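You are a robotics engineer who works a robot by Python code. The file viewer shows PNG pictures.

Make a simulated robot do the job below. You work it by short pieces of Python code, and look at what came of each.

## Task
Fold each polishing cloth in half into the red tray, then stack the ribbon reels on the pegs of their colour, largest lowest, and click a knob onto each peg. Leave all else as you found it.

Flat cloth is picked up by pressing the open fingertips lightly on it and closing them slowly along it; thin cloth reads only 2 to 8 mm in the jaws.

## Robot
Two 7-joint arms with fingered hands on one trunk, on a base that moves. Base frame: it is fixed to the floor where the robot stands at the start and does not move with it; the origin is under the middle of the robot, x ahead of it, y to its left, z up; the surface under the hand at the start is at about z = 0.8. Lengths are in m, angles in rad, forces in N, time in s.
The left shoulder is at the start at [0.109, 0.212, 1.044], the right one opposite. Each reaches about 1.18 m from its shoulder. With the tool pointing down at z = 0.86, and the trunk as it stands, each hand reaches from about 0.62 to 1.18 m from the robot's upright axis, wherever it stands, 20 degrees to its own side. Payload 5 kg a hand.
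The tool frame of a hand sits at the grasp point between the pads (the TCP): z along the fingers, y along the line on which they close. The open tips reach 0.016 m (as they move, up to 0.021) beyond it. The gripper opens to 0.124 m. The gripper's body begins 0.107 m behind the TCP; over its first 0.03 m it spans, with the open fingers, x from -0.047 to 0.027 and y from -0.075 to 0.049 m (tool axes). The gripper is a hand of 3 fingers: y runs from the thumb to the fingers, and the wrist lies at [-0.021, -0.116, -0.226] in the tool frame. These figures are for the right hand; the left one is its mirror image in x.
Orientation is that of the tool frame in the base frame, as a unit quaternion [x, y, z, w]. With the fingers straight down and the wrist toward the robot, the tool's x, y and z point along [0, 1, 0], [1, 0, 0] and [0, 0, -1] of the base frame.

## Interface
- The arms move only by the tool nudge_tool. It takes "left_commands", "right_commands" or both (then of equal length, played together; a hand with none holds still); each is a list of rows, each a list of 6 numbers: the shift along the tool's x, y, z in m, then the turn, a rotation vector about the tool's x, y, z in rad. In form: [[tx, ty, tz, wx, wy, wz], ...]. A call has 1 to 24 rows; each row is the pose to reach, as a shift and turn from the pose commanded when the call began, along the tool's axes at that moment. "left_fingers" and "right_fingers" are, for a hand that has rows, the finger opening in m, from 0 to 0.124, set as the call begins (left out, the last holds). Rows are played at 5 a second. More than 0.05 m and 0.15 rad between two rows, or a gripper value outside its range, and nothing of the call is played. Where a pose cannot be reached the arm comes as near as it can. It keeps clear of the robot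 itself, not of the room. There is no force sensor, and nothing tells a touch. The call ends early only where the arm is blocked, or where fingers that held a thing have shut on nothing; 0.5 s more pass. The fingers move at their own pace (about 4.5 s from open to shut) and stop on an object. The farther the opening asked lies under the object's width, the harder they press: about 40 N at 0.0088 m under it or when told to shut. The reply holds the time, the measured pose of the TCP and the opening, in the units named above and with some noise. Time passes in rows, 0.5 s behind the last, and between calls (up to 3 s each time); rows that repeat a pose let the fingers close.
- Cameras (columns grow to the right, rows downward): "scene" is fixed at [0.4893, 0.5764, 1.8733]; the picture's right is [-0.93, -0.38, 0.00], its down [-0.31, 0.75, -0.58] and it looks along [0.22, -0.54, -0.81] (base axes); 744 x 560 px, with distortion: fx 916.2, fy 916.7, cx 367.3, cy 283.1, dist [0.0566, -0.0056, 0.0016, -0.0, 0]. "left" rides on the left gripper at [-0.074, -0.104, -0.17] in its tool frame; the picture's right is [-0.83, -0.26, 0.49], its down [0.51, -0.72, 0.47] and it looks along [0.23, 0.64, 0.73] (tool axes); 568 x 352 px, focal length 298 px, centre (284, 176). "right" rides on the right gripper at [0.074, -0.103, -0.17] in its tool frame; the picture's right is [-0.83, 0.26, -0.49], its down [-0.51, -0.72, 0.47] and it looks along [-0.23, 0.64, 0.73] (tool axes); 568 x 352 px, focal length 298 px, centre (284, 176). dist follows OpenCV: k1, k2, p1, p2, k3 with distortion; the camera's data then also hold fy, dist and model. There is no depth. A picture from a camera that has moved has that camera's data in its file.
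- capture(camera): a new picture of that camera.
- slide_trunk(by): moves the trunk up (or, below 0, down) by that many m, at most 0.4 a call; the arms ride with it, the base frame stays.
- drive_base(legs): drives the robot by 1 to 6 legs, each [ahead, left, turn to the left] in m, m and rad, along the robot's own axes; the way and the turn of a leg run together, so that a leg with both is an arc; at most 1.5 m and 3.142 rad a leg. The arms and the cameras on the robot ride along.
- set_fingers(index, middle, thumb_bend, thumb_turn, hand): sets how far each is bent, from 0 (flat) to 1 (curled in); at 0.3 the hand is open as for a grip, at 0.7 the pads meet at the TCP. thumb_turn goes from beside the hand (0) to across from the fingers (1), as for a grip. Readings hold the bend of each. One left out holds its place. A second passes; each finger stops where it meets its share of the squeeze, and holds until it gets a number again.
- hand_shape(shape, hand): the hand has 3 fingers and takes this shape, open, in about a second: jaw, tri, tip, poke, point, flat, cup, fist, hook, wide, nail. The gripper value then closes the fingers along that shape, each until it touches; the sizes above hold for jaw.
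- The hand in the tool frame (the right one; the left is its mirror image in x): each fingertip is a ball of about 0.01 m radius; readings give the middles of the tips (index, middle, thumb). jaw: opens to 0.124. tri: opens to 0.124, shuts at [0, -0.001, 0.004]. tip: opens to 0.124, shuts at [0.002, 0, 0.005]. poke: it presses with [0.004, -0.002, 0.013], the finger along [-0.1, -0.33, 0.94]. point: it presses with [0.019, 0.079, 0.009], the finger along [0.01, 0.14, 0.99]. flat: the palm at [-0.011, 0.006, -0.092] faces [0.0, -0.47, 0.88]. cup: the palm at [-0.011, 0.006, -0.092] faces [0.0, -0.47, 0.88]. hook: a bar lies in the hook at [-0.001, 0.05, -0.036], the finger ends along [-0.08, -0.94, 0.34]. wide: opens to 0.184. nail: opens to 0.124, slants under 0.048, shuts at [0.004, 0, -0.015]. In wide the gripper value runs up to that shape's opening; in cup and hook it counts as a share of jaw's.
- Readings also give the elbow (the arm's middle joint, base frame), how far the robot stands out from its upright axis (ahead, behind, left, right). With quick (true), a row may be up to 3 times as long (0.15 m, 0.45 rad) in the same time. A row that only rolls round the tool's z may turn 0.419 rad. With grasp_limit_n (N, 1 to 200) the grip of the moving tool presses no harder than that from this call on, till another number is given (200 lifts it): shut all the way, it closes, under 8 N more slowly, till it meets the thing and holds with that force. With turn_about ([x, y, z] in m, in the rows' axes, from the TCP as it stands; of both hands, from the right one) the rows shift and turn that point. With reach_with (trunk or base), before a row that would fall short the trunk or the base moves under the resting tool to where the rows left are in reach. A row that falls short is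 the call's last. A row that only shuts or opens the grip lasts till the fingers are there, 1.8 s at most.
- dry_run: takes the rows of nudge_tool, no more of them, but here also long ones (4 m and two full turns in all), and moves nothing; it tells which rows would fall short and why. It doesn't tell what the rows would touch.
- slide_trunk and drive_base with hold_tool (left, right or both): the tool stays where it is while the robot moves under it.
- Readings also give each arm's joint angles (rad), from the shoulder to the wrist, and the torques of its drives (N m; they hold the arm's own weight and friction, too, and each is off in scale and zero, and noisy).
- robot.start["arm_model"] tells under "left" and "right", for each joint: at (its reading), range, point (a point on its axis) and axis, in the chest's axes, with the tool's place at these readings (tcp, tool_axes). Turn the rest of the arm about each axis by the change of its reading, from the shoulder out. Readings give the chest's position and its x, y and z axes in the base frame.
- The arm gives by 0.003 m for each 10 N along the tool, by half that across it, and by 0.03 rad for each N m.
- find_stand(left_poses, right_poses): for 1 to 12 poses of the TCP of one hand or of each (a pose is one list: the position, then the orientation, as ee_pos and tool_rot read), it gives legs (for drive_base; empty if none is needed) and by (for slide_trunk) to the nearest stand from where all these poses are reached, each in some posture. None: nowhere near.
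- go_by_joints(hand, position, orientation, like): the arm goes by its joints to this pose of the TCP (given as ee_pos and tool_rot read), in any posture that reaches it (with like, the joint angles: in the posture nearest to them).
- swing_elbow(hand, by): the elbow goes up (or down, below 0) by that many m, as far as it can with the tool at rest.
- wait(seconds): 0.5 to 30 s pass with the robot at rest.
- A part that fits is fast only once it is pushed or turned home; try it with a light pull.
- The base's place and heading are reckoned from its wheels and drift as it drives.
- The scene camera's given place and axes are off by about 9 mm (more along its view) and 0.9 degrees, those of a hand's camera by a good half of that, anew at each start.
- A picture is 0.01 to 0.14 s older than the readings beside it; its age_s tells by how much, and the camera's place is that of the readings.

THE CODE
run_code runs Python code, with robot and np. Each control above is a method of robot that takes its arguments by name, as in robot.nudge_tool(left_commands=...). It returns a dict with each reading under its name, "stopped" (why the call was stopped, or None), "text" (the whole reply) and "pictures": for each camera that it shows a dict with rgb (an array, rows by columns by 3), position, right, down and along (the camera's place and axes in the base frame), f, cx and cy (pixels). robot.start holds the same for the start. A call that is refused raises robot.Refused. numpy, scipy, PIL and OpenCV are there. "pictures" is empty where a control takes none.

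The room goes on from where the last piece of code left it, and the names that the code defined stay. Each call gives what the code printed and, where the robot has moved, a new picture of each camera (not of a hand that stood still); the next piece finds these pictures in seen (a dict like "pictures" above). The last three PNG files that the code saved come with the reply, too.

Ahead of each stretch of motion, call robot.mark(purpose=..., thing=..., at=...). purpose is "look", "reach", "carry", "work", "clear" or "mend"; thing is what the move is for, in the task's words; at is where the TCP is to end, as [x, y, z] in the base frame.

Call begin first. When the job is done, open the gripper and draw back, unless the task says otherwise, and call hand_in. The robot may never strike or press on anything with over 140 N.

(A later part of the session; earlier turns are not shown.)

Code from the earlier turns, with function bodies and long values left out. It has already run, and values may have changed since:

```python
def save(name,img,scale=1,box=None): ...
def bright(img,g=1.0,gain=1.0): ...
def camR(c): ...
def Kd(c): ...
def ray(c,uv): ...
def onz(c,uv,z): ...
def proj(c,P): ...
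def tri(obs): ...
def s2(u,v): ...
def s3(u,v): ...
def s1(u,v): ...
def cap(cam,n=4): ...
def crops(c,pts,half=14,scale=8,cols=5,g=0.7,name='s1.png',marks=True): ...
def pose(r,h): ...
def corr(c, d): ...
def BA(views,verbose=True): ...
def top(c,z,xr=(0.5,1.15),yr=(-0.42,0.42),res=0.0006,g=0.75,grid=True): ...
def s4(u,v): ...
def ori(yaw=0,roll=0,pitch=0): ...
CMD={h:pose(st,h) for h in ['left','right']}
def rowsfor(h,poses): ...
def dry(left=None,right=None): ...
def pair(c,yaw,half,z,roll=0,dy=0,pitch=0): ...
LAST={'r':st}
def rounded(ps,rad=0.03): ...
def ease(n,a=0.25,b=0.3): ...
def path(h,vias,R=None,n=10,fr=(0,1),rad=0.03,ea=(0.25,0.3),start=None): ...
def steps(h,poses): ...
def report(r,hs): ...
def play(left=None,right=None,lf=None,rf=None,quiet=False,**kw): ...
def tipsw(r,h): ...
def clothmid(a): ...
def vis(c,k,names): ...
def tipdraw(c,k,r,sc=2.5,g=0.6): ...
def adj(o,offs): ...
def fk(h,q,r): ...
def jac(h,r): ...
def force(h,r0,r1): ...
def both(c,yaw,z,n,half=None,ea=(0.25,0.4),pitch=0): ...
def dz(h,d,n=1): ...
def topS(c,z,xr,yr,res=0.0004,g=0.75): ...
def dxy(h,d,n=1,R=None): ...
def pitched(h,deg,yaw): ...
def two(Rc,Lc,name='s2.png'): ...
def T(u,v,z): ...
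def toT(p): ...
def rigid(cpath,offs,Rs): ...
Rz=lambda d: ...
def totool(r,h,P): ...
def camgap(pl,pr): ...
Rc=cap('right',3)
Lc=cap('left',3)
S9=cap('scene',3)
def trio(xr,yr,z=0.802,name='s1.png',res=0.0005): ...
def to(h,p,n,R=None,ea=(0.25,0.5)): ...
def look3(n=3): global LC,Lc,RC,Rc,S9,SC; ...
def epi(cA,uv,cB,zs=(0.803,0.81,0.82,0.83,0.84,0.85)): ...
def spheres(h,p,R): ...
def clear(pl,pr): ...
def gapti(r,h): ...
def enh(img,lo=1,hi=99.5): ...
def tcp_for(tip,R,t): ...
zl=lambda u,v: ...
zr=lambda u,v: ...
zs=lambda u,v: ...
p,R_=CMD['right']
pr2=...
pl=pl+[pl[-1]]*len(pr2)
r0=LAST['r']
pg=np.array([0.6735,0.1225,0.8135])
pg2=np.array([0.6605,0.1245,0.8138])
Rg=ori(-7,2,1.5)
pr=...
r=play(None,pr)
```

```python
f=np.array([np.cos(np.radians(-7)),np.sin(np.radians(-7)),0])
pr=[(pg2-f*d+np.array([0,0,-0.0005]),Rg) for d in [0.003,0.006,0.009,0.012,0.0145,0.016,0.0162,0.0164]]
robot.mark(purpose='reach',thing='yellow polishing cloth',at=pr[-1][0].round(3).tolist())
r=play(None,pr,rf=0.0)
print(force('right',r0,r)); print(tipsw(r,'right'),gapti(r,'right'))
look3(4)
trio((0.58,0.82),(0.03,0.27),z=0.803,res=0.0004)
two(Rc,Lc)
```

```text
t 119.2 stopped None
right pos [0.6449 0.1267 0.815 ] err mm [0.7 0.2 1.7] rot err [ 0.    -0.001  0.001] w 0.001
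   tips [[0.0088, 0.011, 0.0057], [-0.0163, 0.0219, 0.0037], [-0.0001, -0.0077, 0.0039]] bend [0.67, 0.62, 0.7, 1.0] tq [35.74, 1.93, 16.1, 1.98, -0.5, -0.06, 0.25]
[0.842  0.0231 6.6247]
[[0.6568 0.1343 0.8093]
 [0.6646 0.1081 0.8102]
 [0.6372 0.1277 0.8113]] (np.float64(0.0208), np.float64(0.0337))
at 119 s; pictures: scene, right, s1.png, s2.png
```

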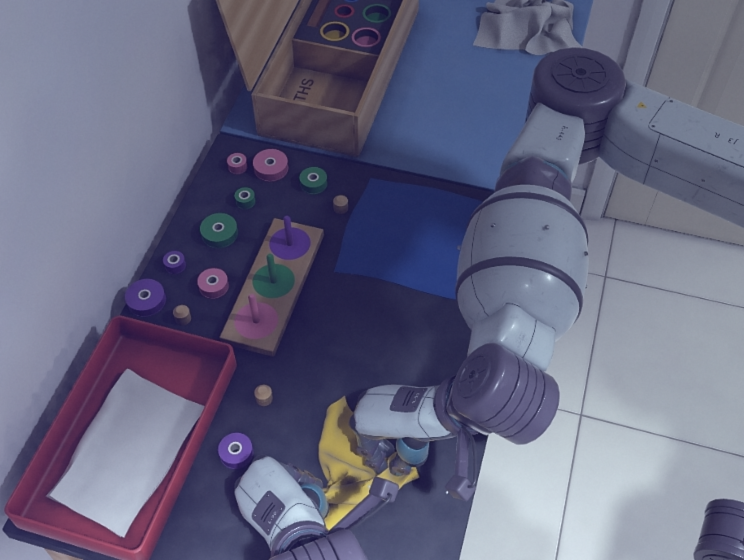

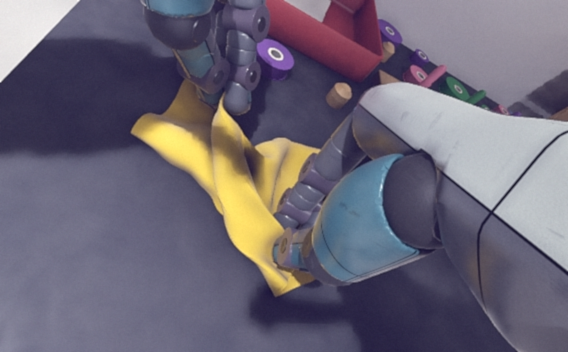

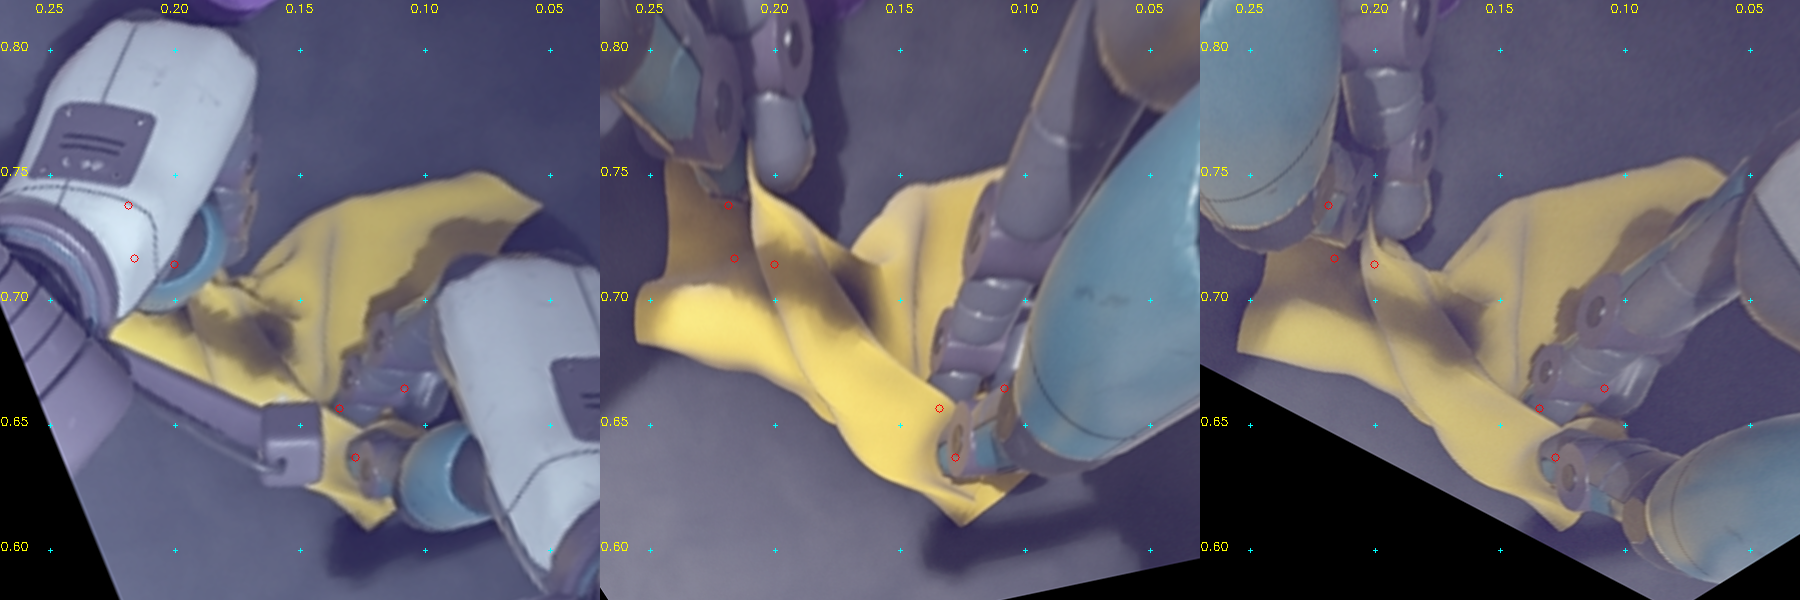

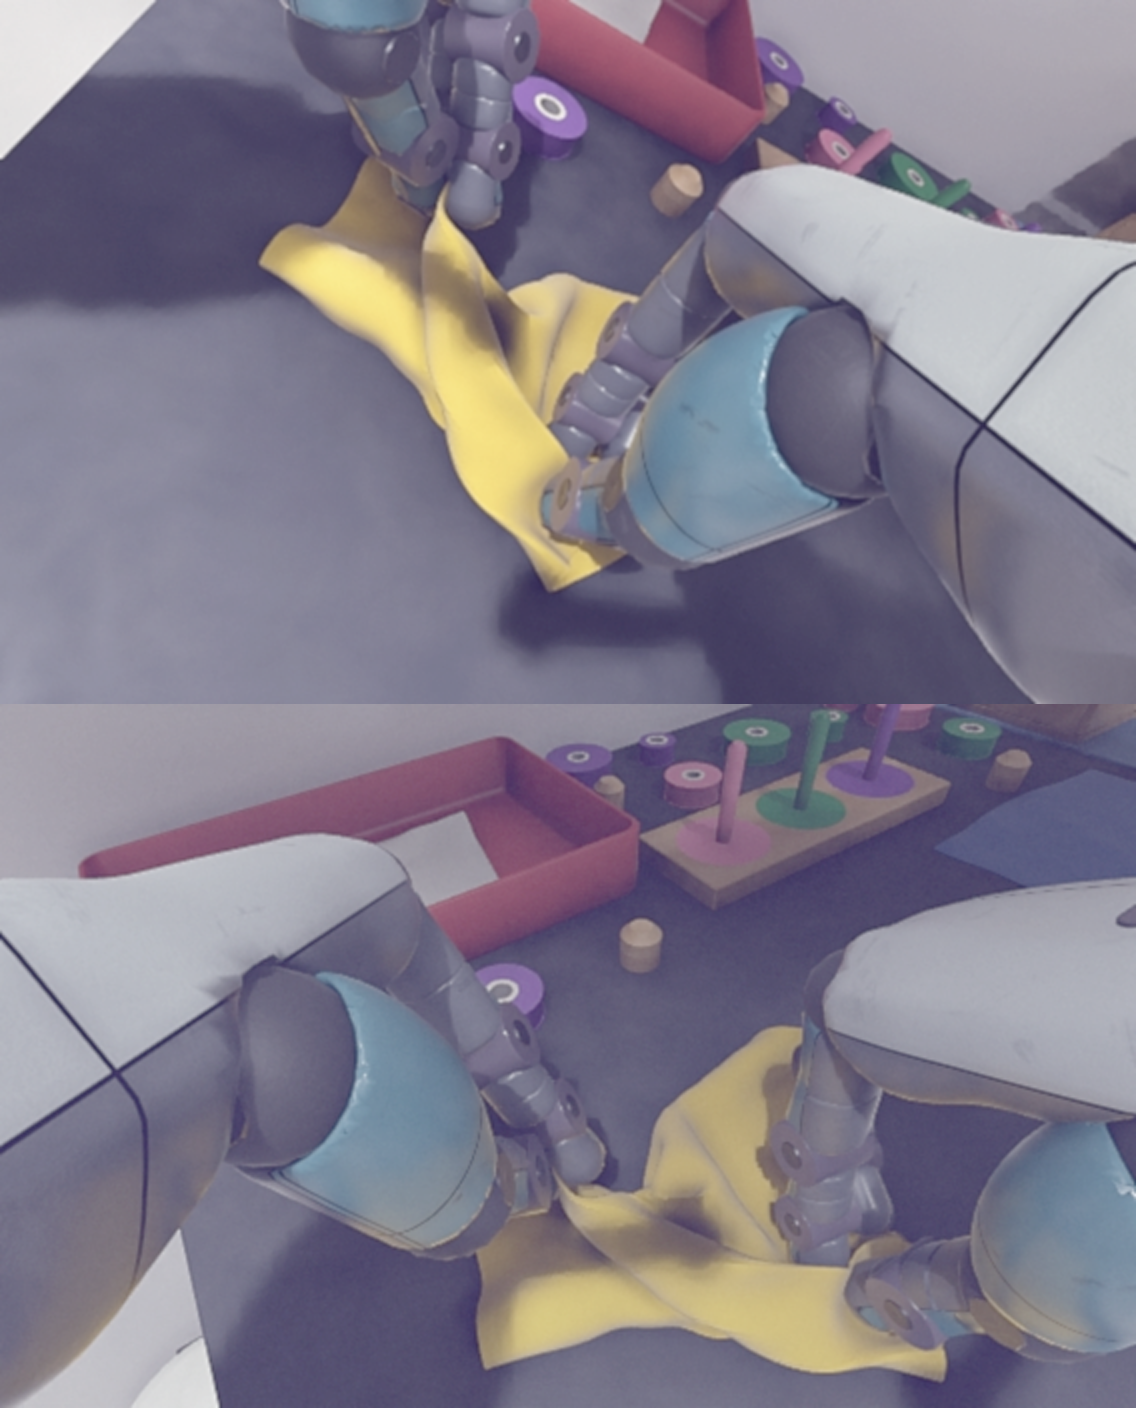

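```python
p,R_=CMD['right']
pr=[(p+np.array([0,0,d]),R_) for d in [0.002,0.005,0.010,0.017,0.024,0.030]]
robot.mark(purpose='carry',thing='yellow polishing cloth',at=pr[-1][0].round(3).tolist())
r=play(None,pr)
print(tipsw(r,'right'),gapti(r,'right'))
look3(4)
save('s1.png',enh(S9['rgb'][380:550,280:470]),6)
two(Rc,Lc)
```

```text
t 120.9 stopped None
right pos [0.6446 0.1273 0.843 ] err mm [ 0.4  0.8 -0.3] rot err [0.    0.001 0.003] w 0.0
   tips [[0.0091, 0.0087, 0.0058], [-0.0151, 0.0136, 0.0011], [-0.004, -0.0036, 0.002]] bend [0.68, 0.7, 0.7, 1.0] tq [39.31, 1.65, 18.94, 0.51, -1.05, 0.12, 0.28]
[[0.6542 0.1355 0.8373]
 [0.6563 0.1108 0.841 ]
 [0.6405 0.1238 0.841 ]] (np.float64(0.0184), np.float64(0.0205))
at 121 s; pictures: scene, right, s1.png, s2.png
```

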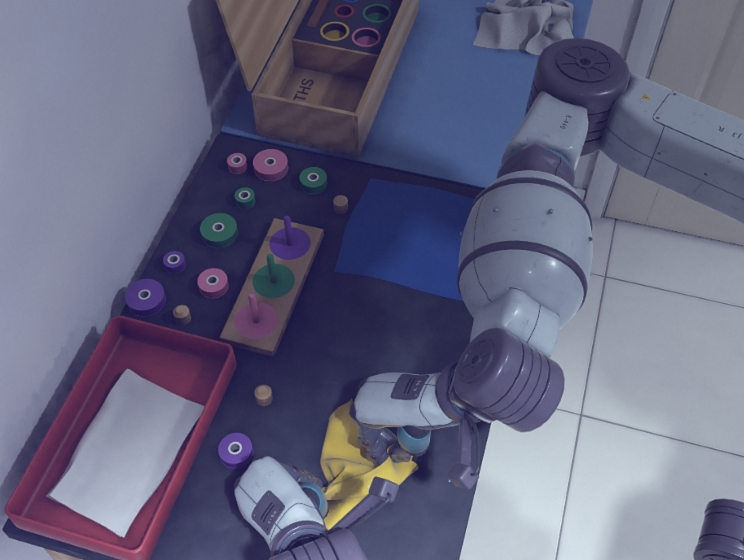

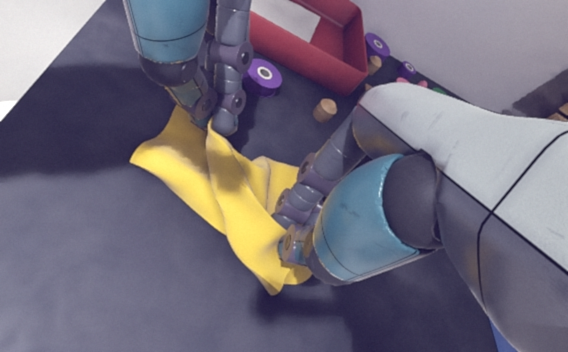

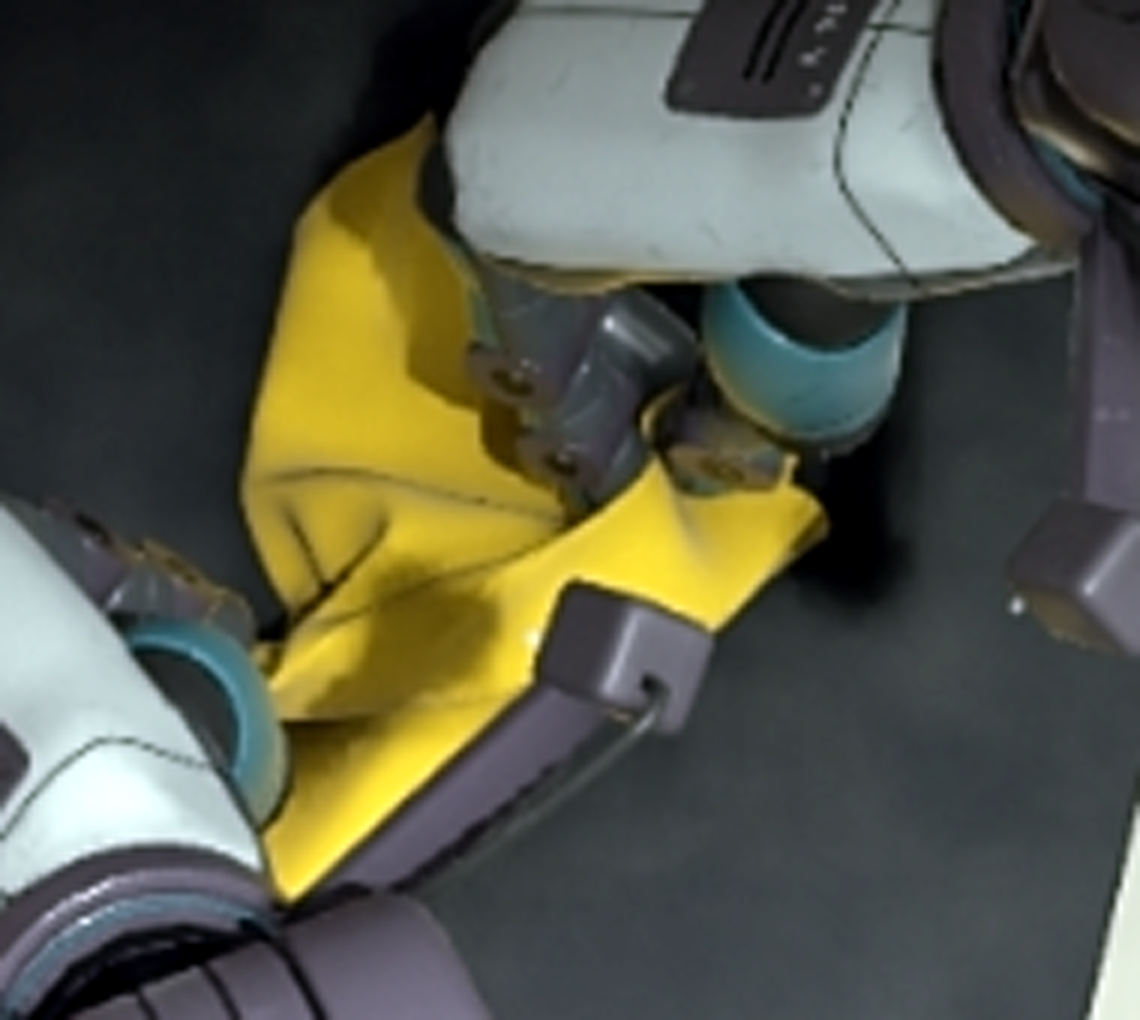

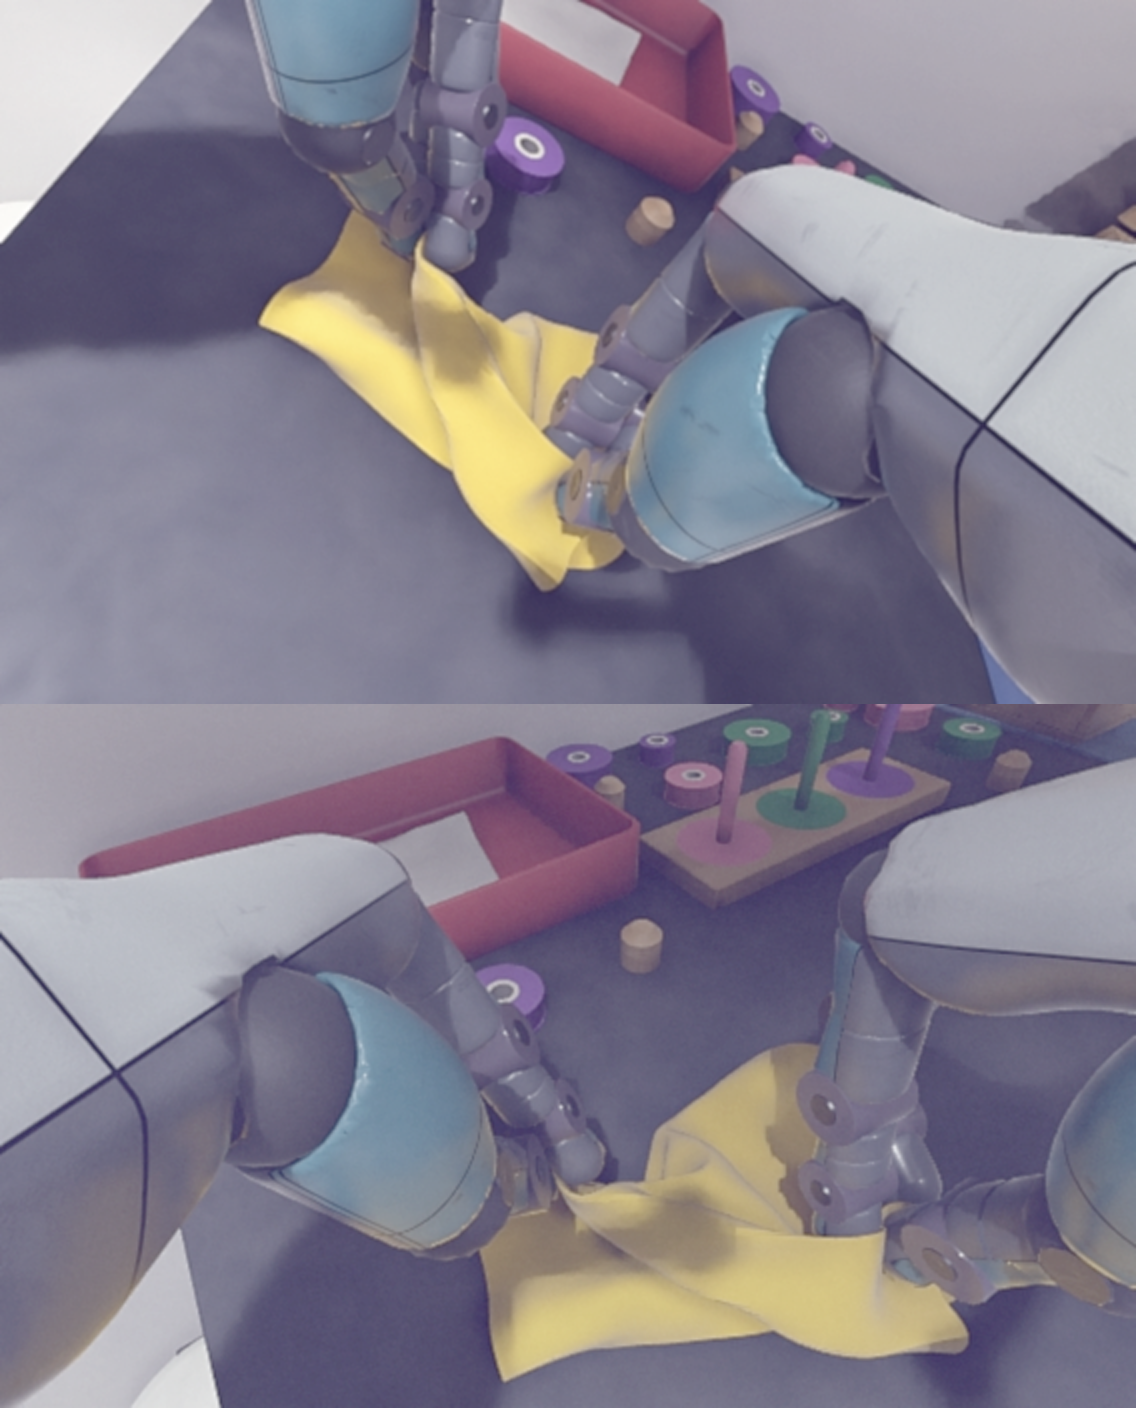

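```python
(PL,RL),(PR,RR)=pair((0.705,0.185),5.6,0.059,0.955,roll=12,dy=5)
pl=path('left',[np.array([0.712,0.218,0.89]),PL],RL,n=9,fr=(0.25,1))
pr=path('right',[np.array([0.672,0.116,0.895]),PR],RR,n=9,fr=(0,0.8))
print(steps('left',pl),steps('right',pr),dry(pl,pr),clear(pl,pr))
print([round(float(np.linalg.norm(a[0]-b[0])),4) for a,b in zip(pl,pr)])
if clear(pl,pr)[0]>0.015:
    robot.mark(purpose='carry',thing='yellow polishing cloth',at=PL.round(3).tolist())
    r=play(pl,pr)
    look3(4)
    save('s1.png',enh(S9['rgb'][330:560,220:480]),5)
    two(Rc,Lc)
```

```text
(np.float64(0.018454350444841745), 0.07072462897024992) (np.float64(0.019605531279507604), 0.0655816246049108) every row is in reach
left fingertips at the last pose, as now bent (base frame): [[0.7, 0.234, 0.953], [0.718, 0.259, 0.95], [0.699, 0.252, 0.953]]
right fingertips at the last pose, as now bent (base frame): [[0.718, 0.138, 0.95], [0.727, 0.115, 0.95], [0.708, 0.122, 0.952]] (np.float64(0.0254), 8, 0, 0)
[0.1097, 0.1088, 0.1086, 0.109, 0.1098, 0.1114, 0.1143, 0.1168, 0.118]
t 123.2 stopped None
left pos [0.6996 0.2417 0.9557] err mm [ 0.4 -2.   0.7] rot err [ 0.001 -0.     0.001] w 0.0007
   tips [[-0.0088, 0.0003, 0.0037], [0.0157, 0.0194, 0.0011], [0.0092, -0.0003, -0.0003]] bend [0.71, 0.66, 0.72, 1.0] tq [30.05, 11.63, 18.87, -1.69, -1.54, -0.54, -0.46]
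right pos [0.7111 0.1287 0.9548] err mm [ 0.3  2.4 -0.2] rot err [ 0.003 -0.001  0.003] w 0.0
   tips [[0.0102, 0.0078, 0.0062], [-0.0156, 0.0142, 0.0025], [-0.0033, -0.0031, 0.0032]] bend [0.68, 0.7, 0.7, 1.0] tq [41.27, 8.32, 19.22, -3.7, -1.65, 1.11, 0.04]
at 123 s; pictures: scene, right, left, s1.png, s2.png
```

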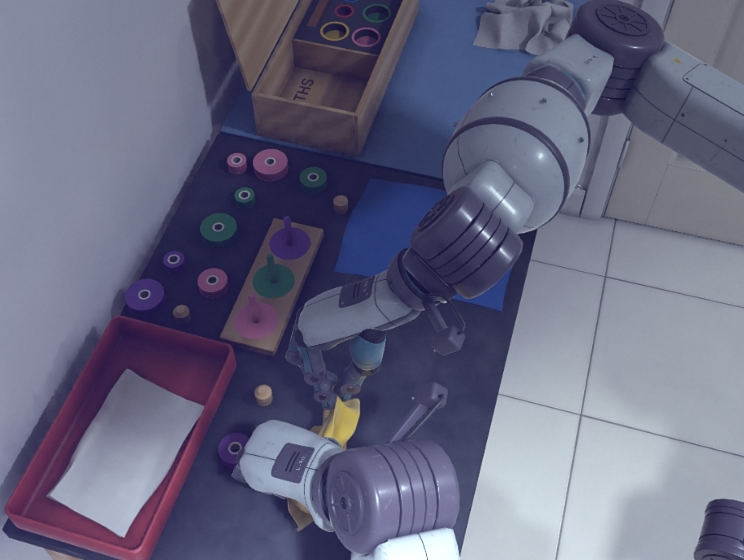

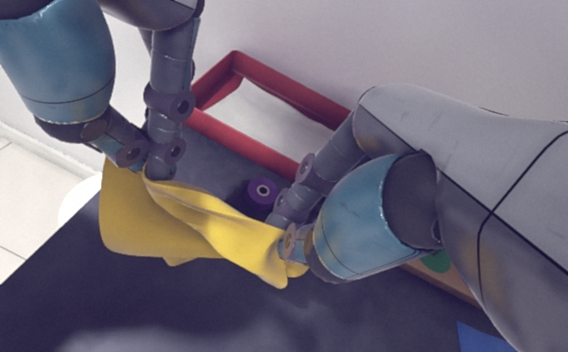

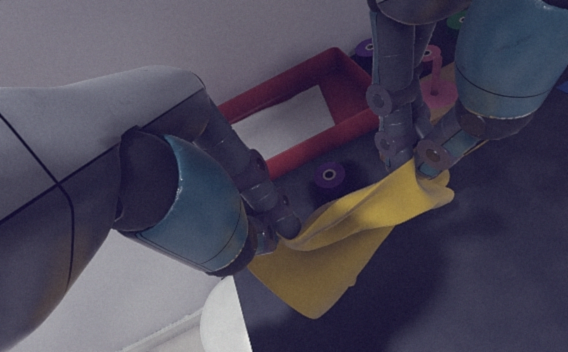

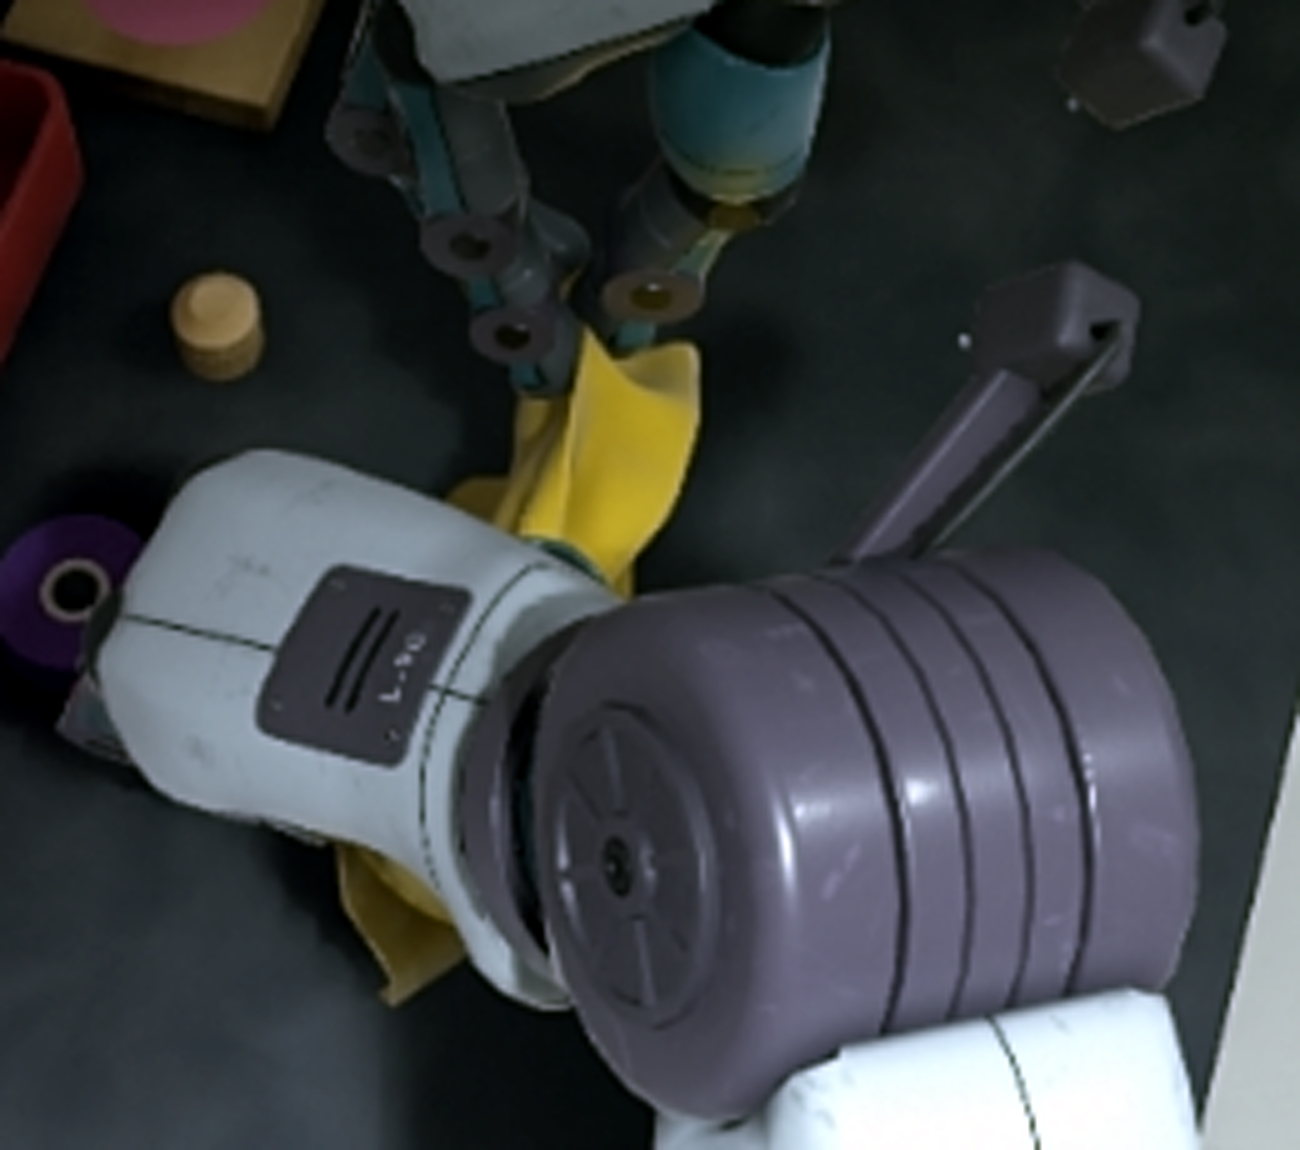

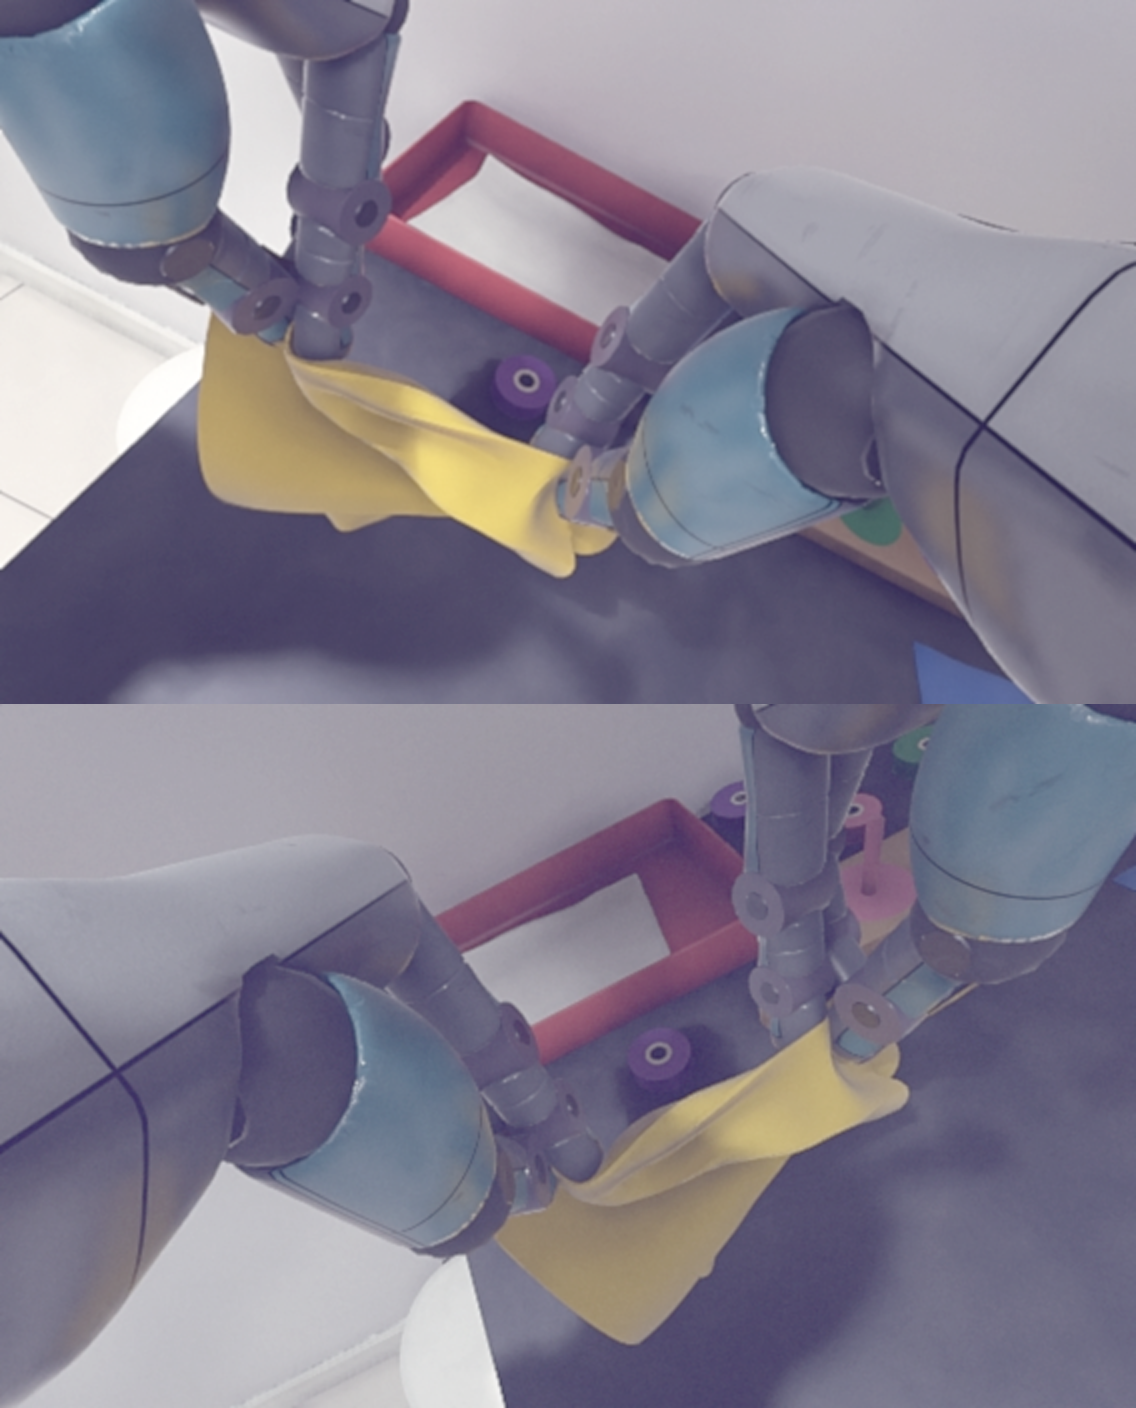

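```python
L8=cap('left',8); R8=cap('right',6); S8=cap('scene',6)
save('s1.png',enh(L8['rgb'][110:330,240:480]),6)
save('s2.png',enh(R8['rgb'][140:310,90:340]),6)
save('s3.png',enh(S8['rgb'][360:460,290:400]),10)
```

```text
at 124 s; pictures: s1.png, s2.png, s3.png
```

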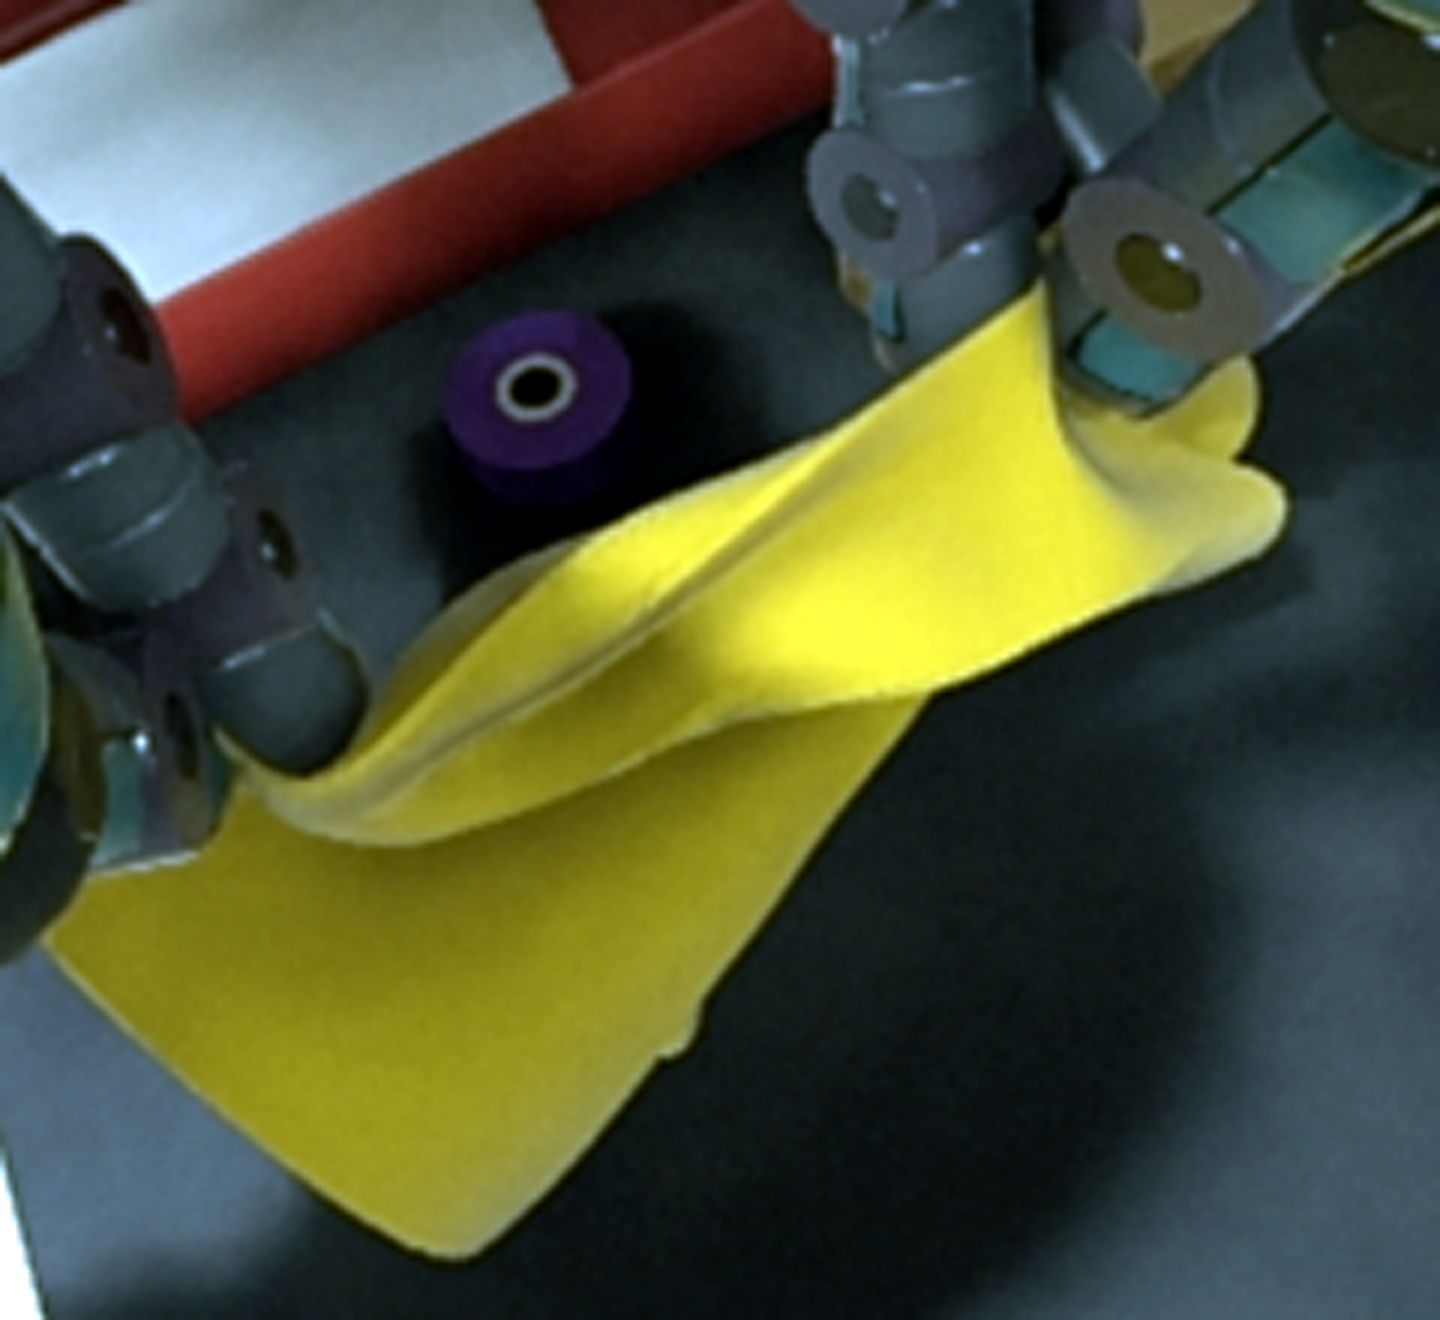

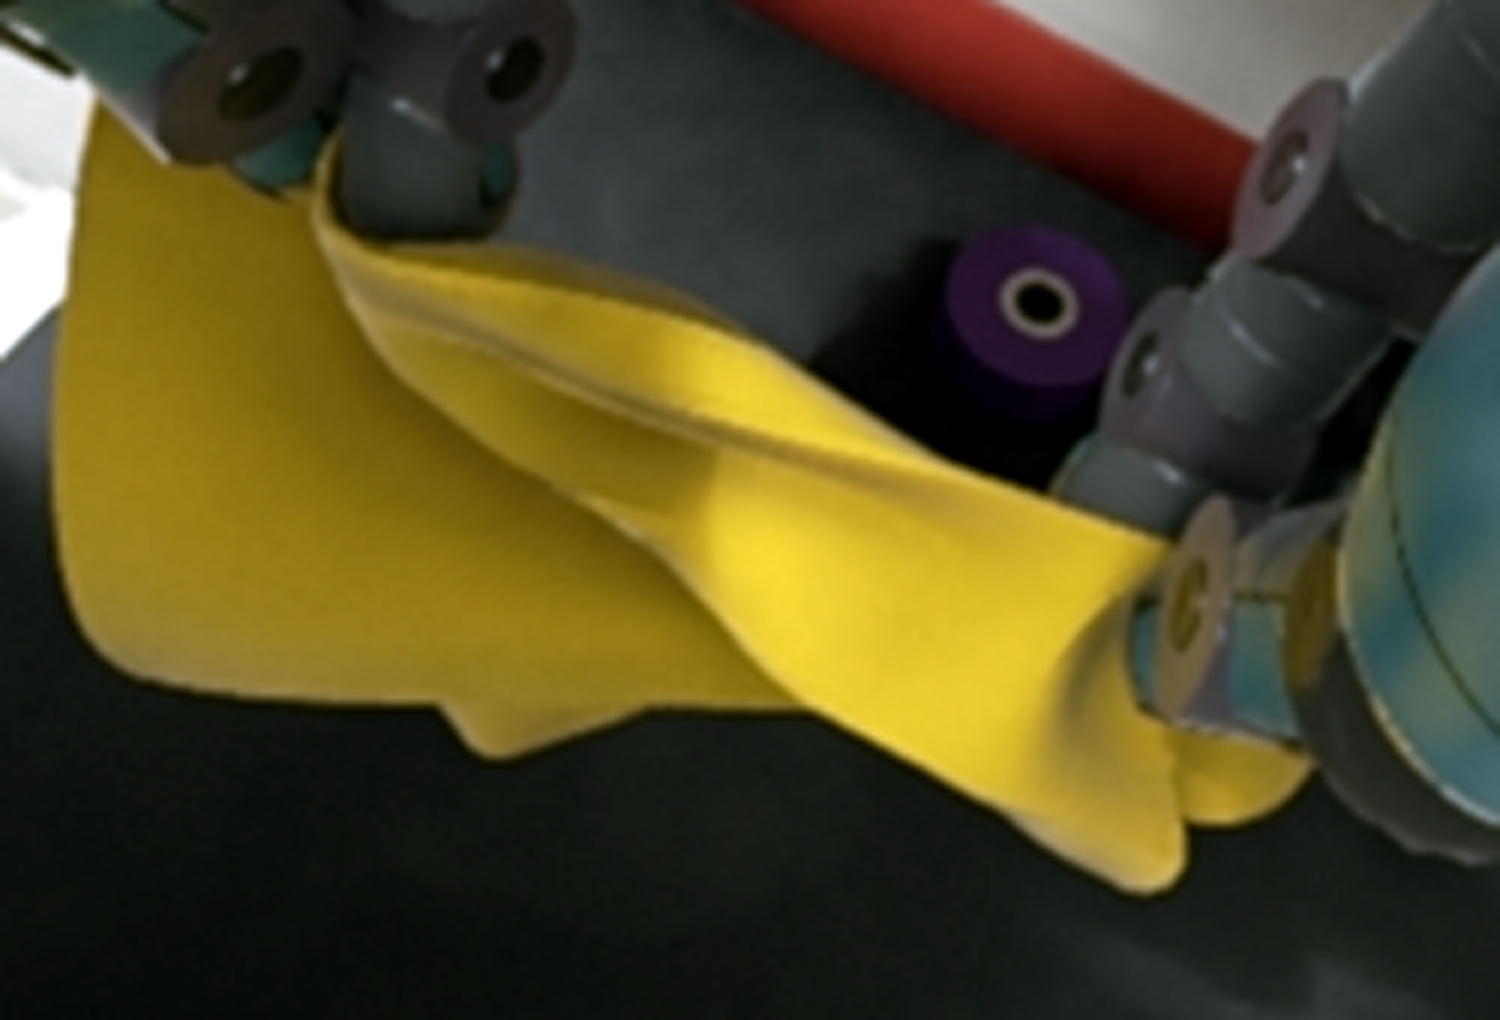

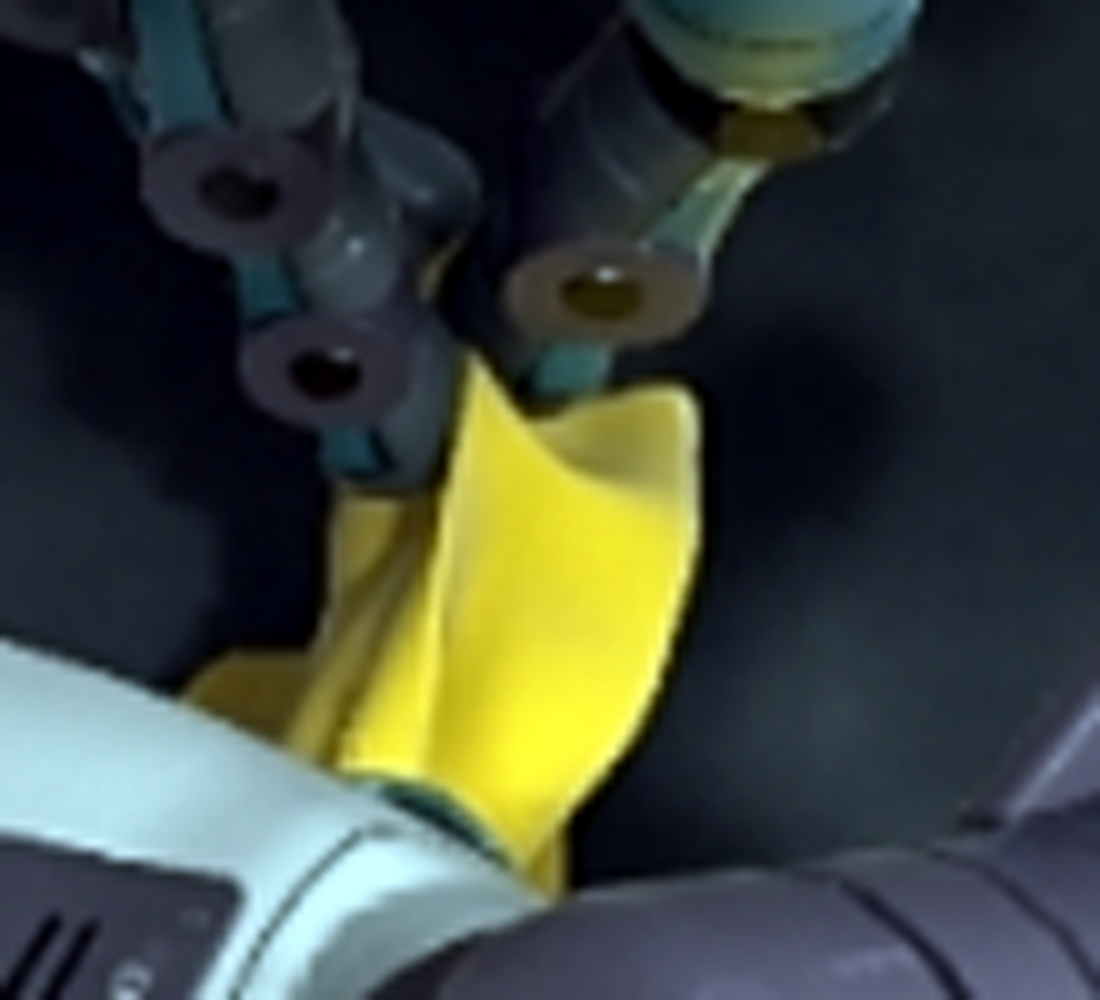

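```python
pr=to('right',np.array([0.72,0.105,1.075]),10,R=ori(8,8,0))
pl=path('left',[np.array([0.70,0.245,0.985]),np.array([0.705,0.255,0.96]),np.array([0.715,0.215,0.915])],ori(0,-55,0),n=10,fr=(0.15,1),rad=0.02)
print(steps('left',pl),steps('right',pr),dry(pl,pr),clear(pl,pr))
for rl in [-55,-70,-85]:
    g=[(np.array([0.72,0.12,0.89]),ori(0,rl,0))]
    print(rl,clear(g,[pr[-1]]),dry(g)[:200])
for rl in [55,70,85]:
    g=[(np.array([0.72,0.12,0.95]),ori(0,rl,0))]
    print(rl,dry(None,g)[:200])
```

```text
(np.float64(0.013578376753051935), 0.11874293504027625) (np.float64(0.018982339010628926), 0.012931114997182873) every row is in reach
left fingertips at the last pose, as now bent (base frame): [[0.715, 0.206, 0.92], [0.734, 0.222, 0.901], [0.715, 0.22, 0.907]]
right fingertips at the last pose, as now bent (base frame): [[0.727, 0.117, 1.07], [0.737, 0.093, 1.07], [0.718, 0.102, 1.072]] (np.float64(0.0257), 0, 0, 0)
-55 (np.float64(0.1139), 0, 5, 8) every row is in reach
left fingertips at the last pose, as now bent (base frame): [[0.72, 0.111, 0.895], [0.739, 0.127, 0.876], [0.72, 0.125, 0.882]]
-70 (np.float64(0.1395), 0, 7, 8) every row is in reach
left fingertips at the last pose, as now bent (base frame): [[0.72, 0.113, 0.897], [0.739, 0.123, 0.874], [0.72, 0.123, 0.881]]
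-85 (np.float64(0.1527), 0, 7, 8) every row is in reach
left fingertips at the last pose, as now bent (base frame): [[0.72, 0.115, 0.898], [0.739, 0.119, 0.874], [0.72, 0.121, 0.881]]
55 every row is in reach
right fingertips at the last pose, as now bent (base frame): [[0.729, 0.131, 0.954], [0.734, 0.113, 0.936], [0.718, 0.12, 0.946]]
70 every row is in reach
right fingertips at the last pose, as now bent (base frame): [[0.729, 0.129, 0.957], [0.734, 0.117, 0.935], [0.718, 0.121, 0.946]]
85 every row is in reach
right fingertips at the last pose, as now bent (base frame): [[0.729, 0.127, 0.959], [0.734, 0.121, 0.934], [0.718, 0.122, 0.946]]
at 124 s; pictures: scene
```

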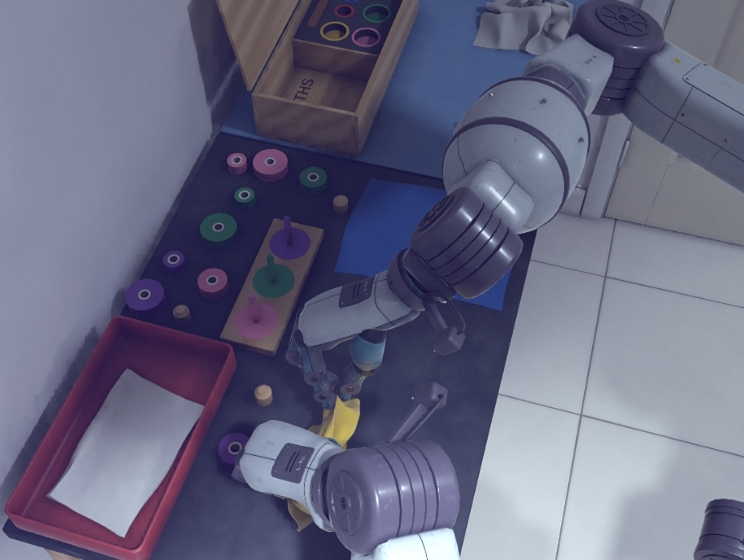

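```python
pL,RL_=CMD['left']; pR,RR_=CMD['right']
up=[0.004,0.012,0.024,0.038]
pl=[(pL+np.array([0,-0.002,d]),RL_) for d in up]
pr=[(pR+np.array([0,0.002,d]),RR_) for d in up]
pl+=path('left',[np.array([0.70,0.262,1.015]),np.array([0.705,0.265,0.96]),np.array([0.715,0.225,0.915])],ori(0,-55,0),n=9,fr=(0.05,1),rad=0.02,start=pl[-1],ea=(0.02,0.3))
pr+=path('right',[np.array([0.72,0.105,1.075])],ori(8,8,0),n=9,start=pr[-1],ea=(0.02,0.7))
print(steps('left',pl),steps('right',pr),clear(pl,pr))
robot.mark(purpose='mend',thing='yellow polishing cloth',at=[0.715,0.225,0.915])
r=play(pl,pr,lf=0.04)
look3(4)
save('s1.png',enh(S9['rgb'][300:560,220:520]),4)
two(Rc,Lc)
```

```text
(np.float64(0.016851280733454967), 0.10274754362494948) (np.float64(0.014550809246480249), 0.014129855008422685) (np.float64(0.0214), 0, 0, 0)
t 126.7 stopped None
left pos [0.7151 0.2254 0.915 ] err mm [0.1 0.4 0. ] rot err [-0.002 -0.001 -0.003] w 0.0413
   tips [[-0.0078, 0.03, 0.0043], [0.0165, 0.0296, 0.005], [-0.0004, -0.0311, 0.0039]] bend [0.57, 0.57, 0.57, 1.0] tq [26.06, 17.93, 20.51, 3.61, 0.22, 1.51, -0.12]
right pos [0.7206 0.1056 1.0749] err mm [ 0.6  0.6 -0.1] rot err [-0.005  0.003 -0.003] w 0.0
   tips [[0.0102, 0.0078, 0.0062], [-0.0156, 0.0142, 0.0025], [-0.0045, -0.0018, 0.0027]] bend [0.68, 0.7, 0.7, 1.0] tq [40.34, 2.86, 18.55, -3.67, -1.11, -0.87, 0.28]
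at 127 s; pictures: scene, right, left, s1.png, s2.png
```

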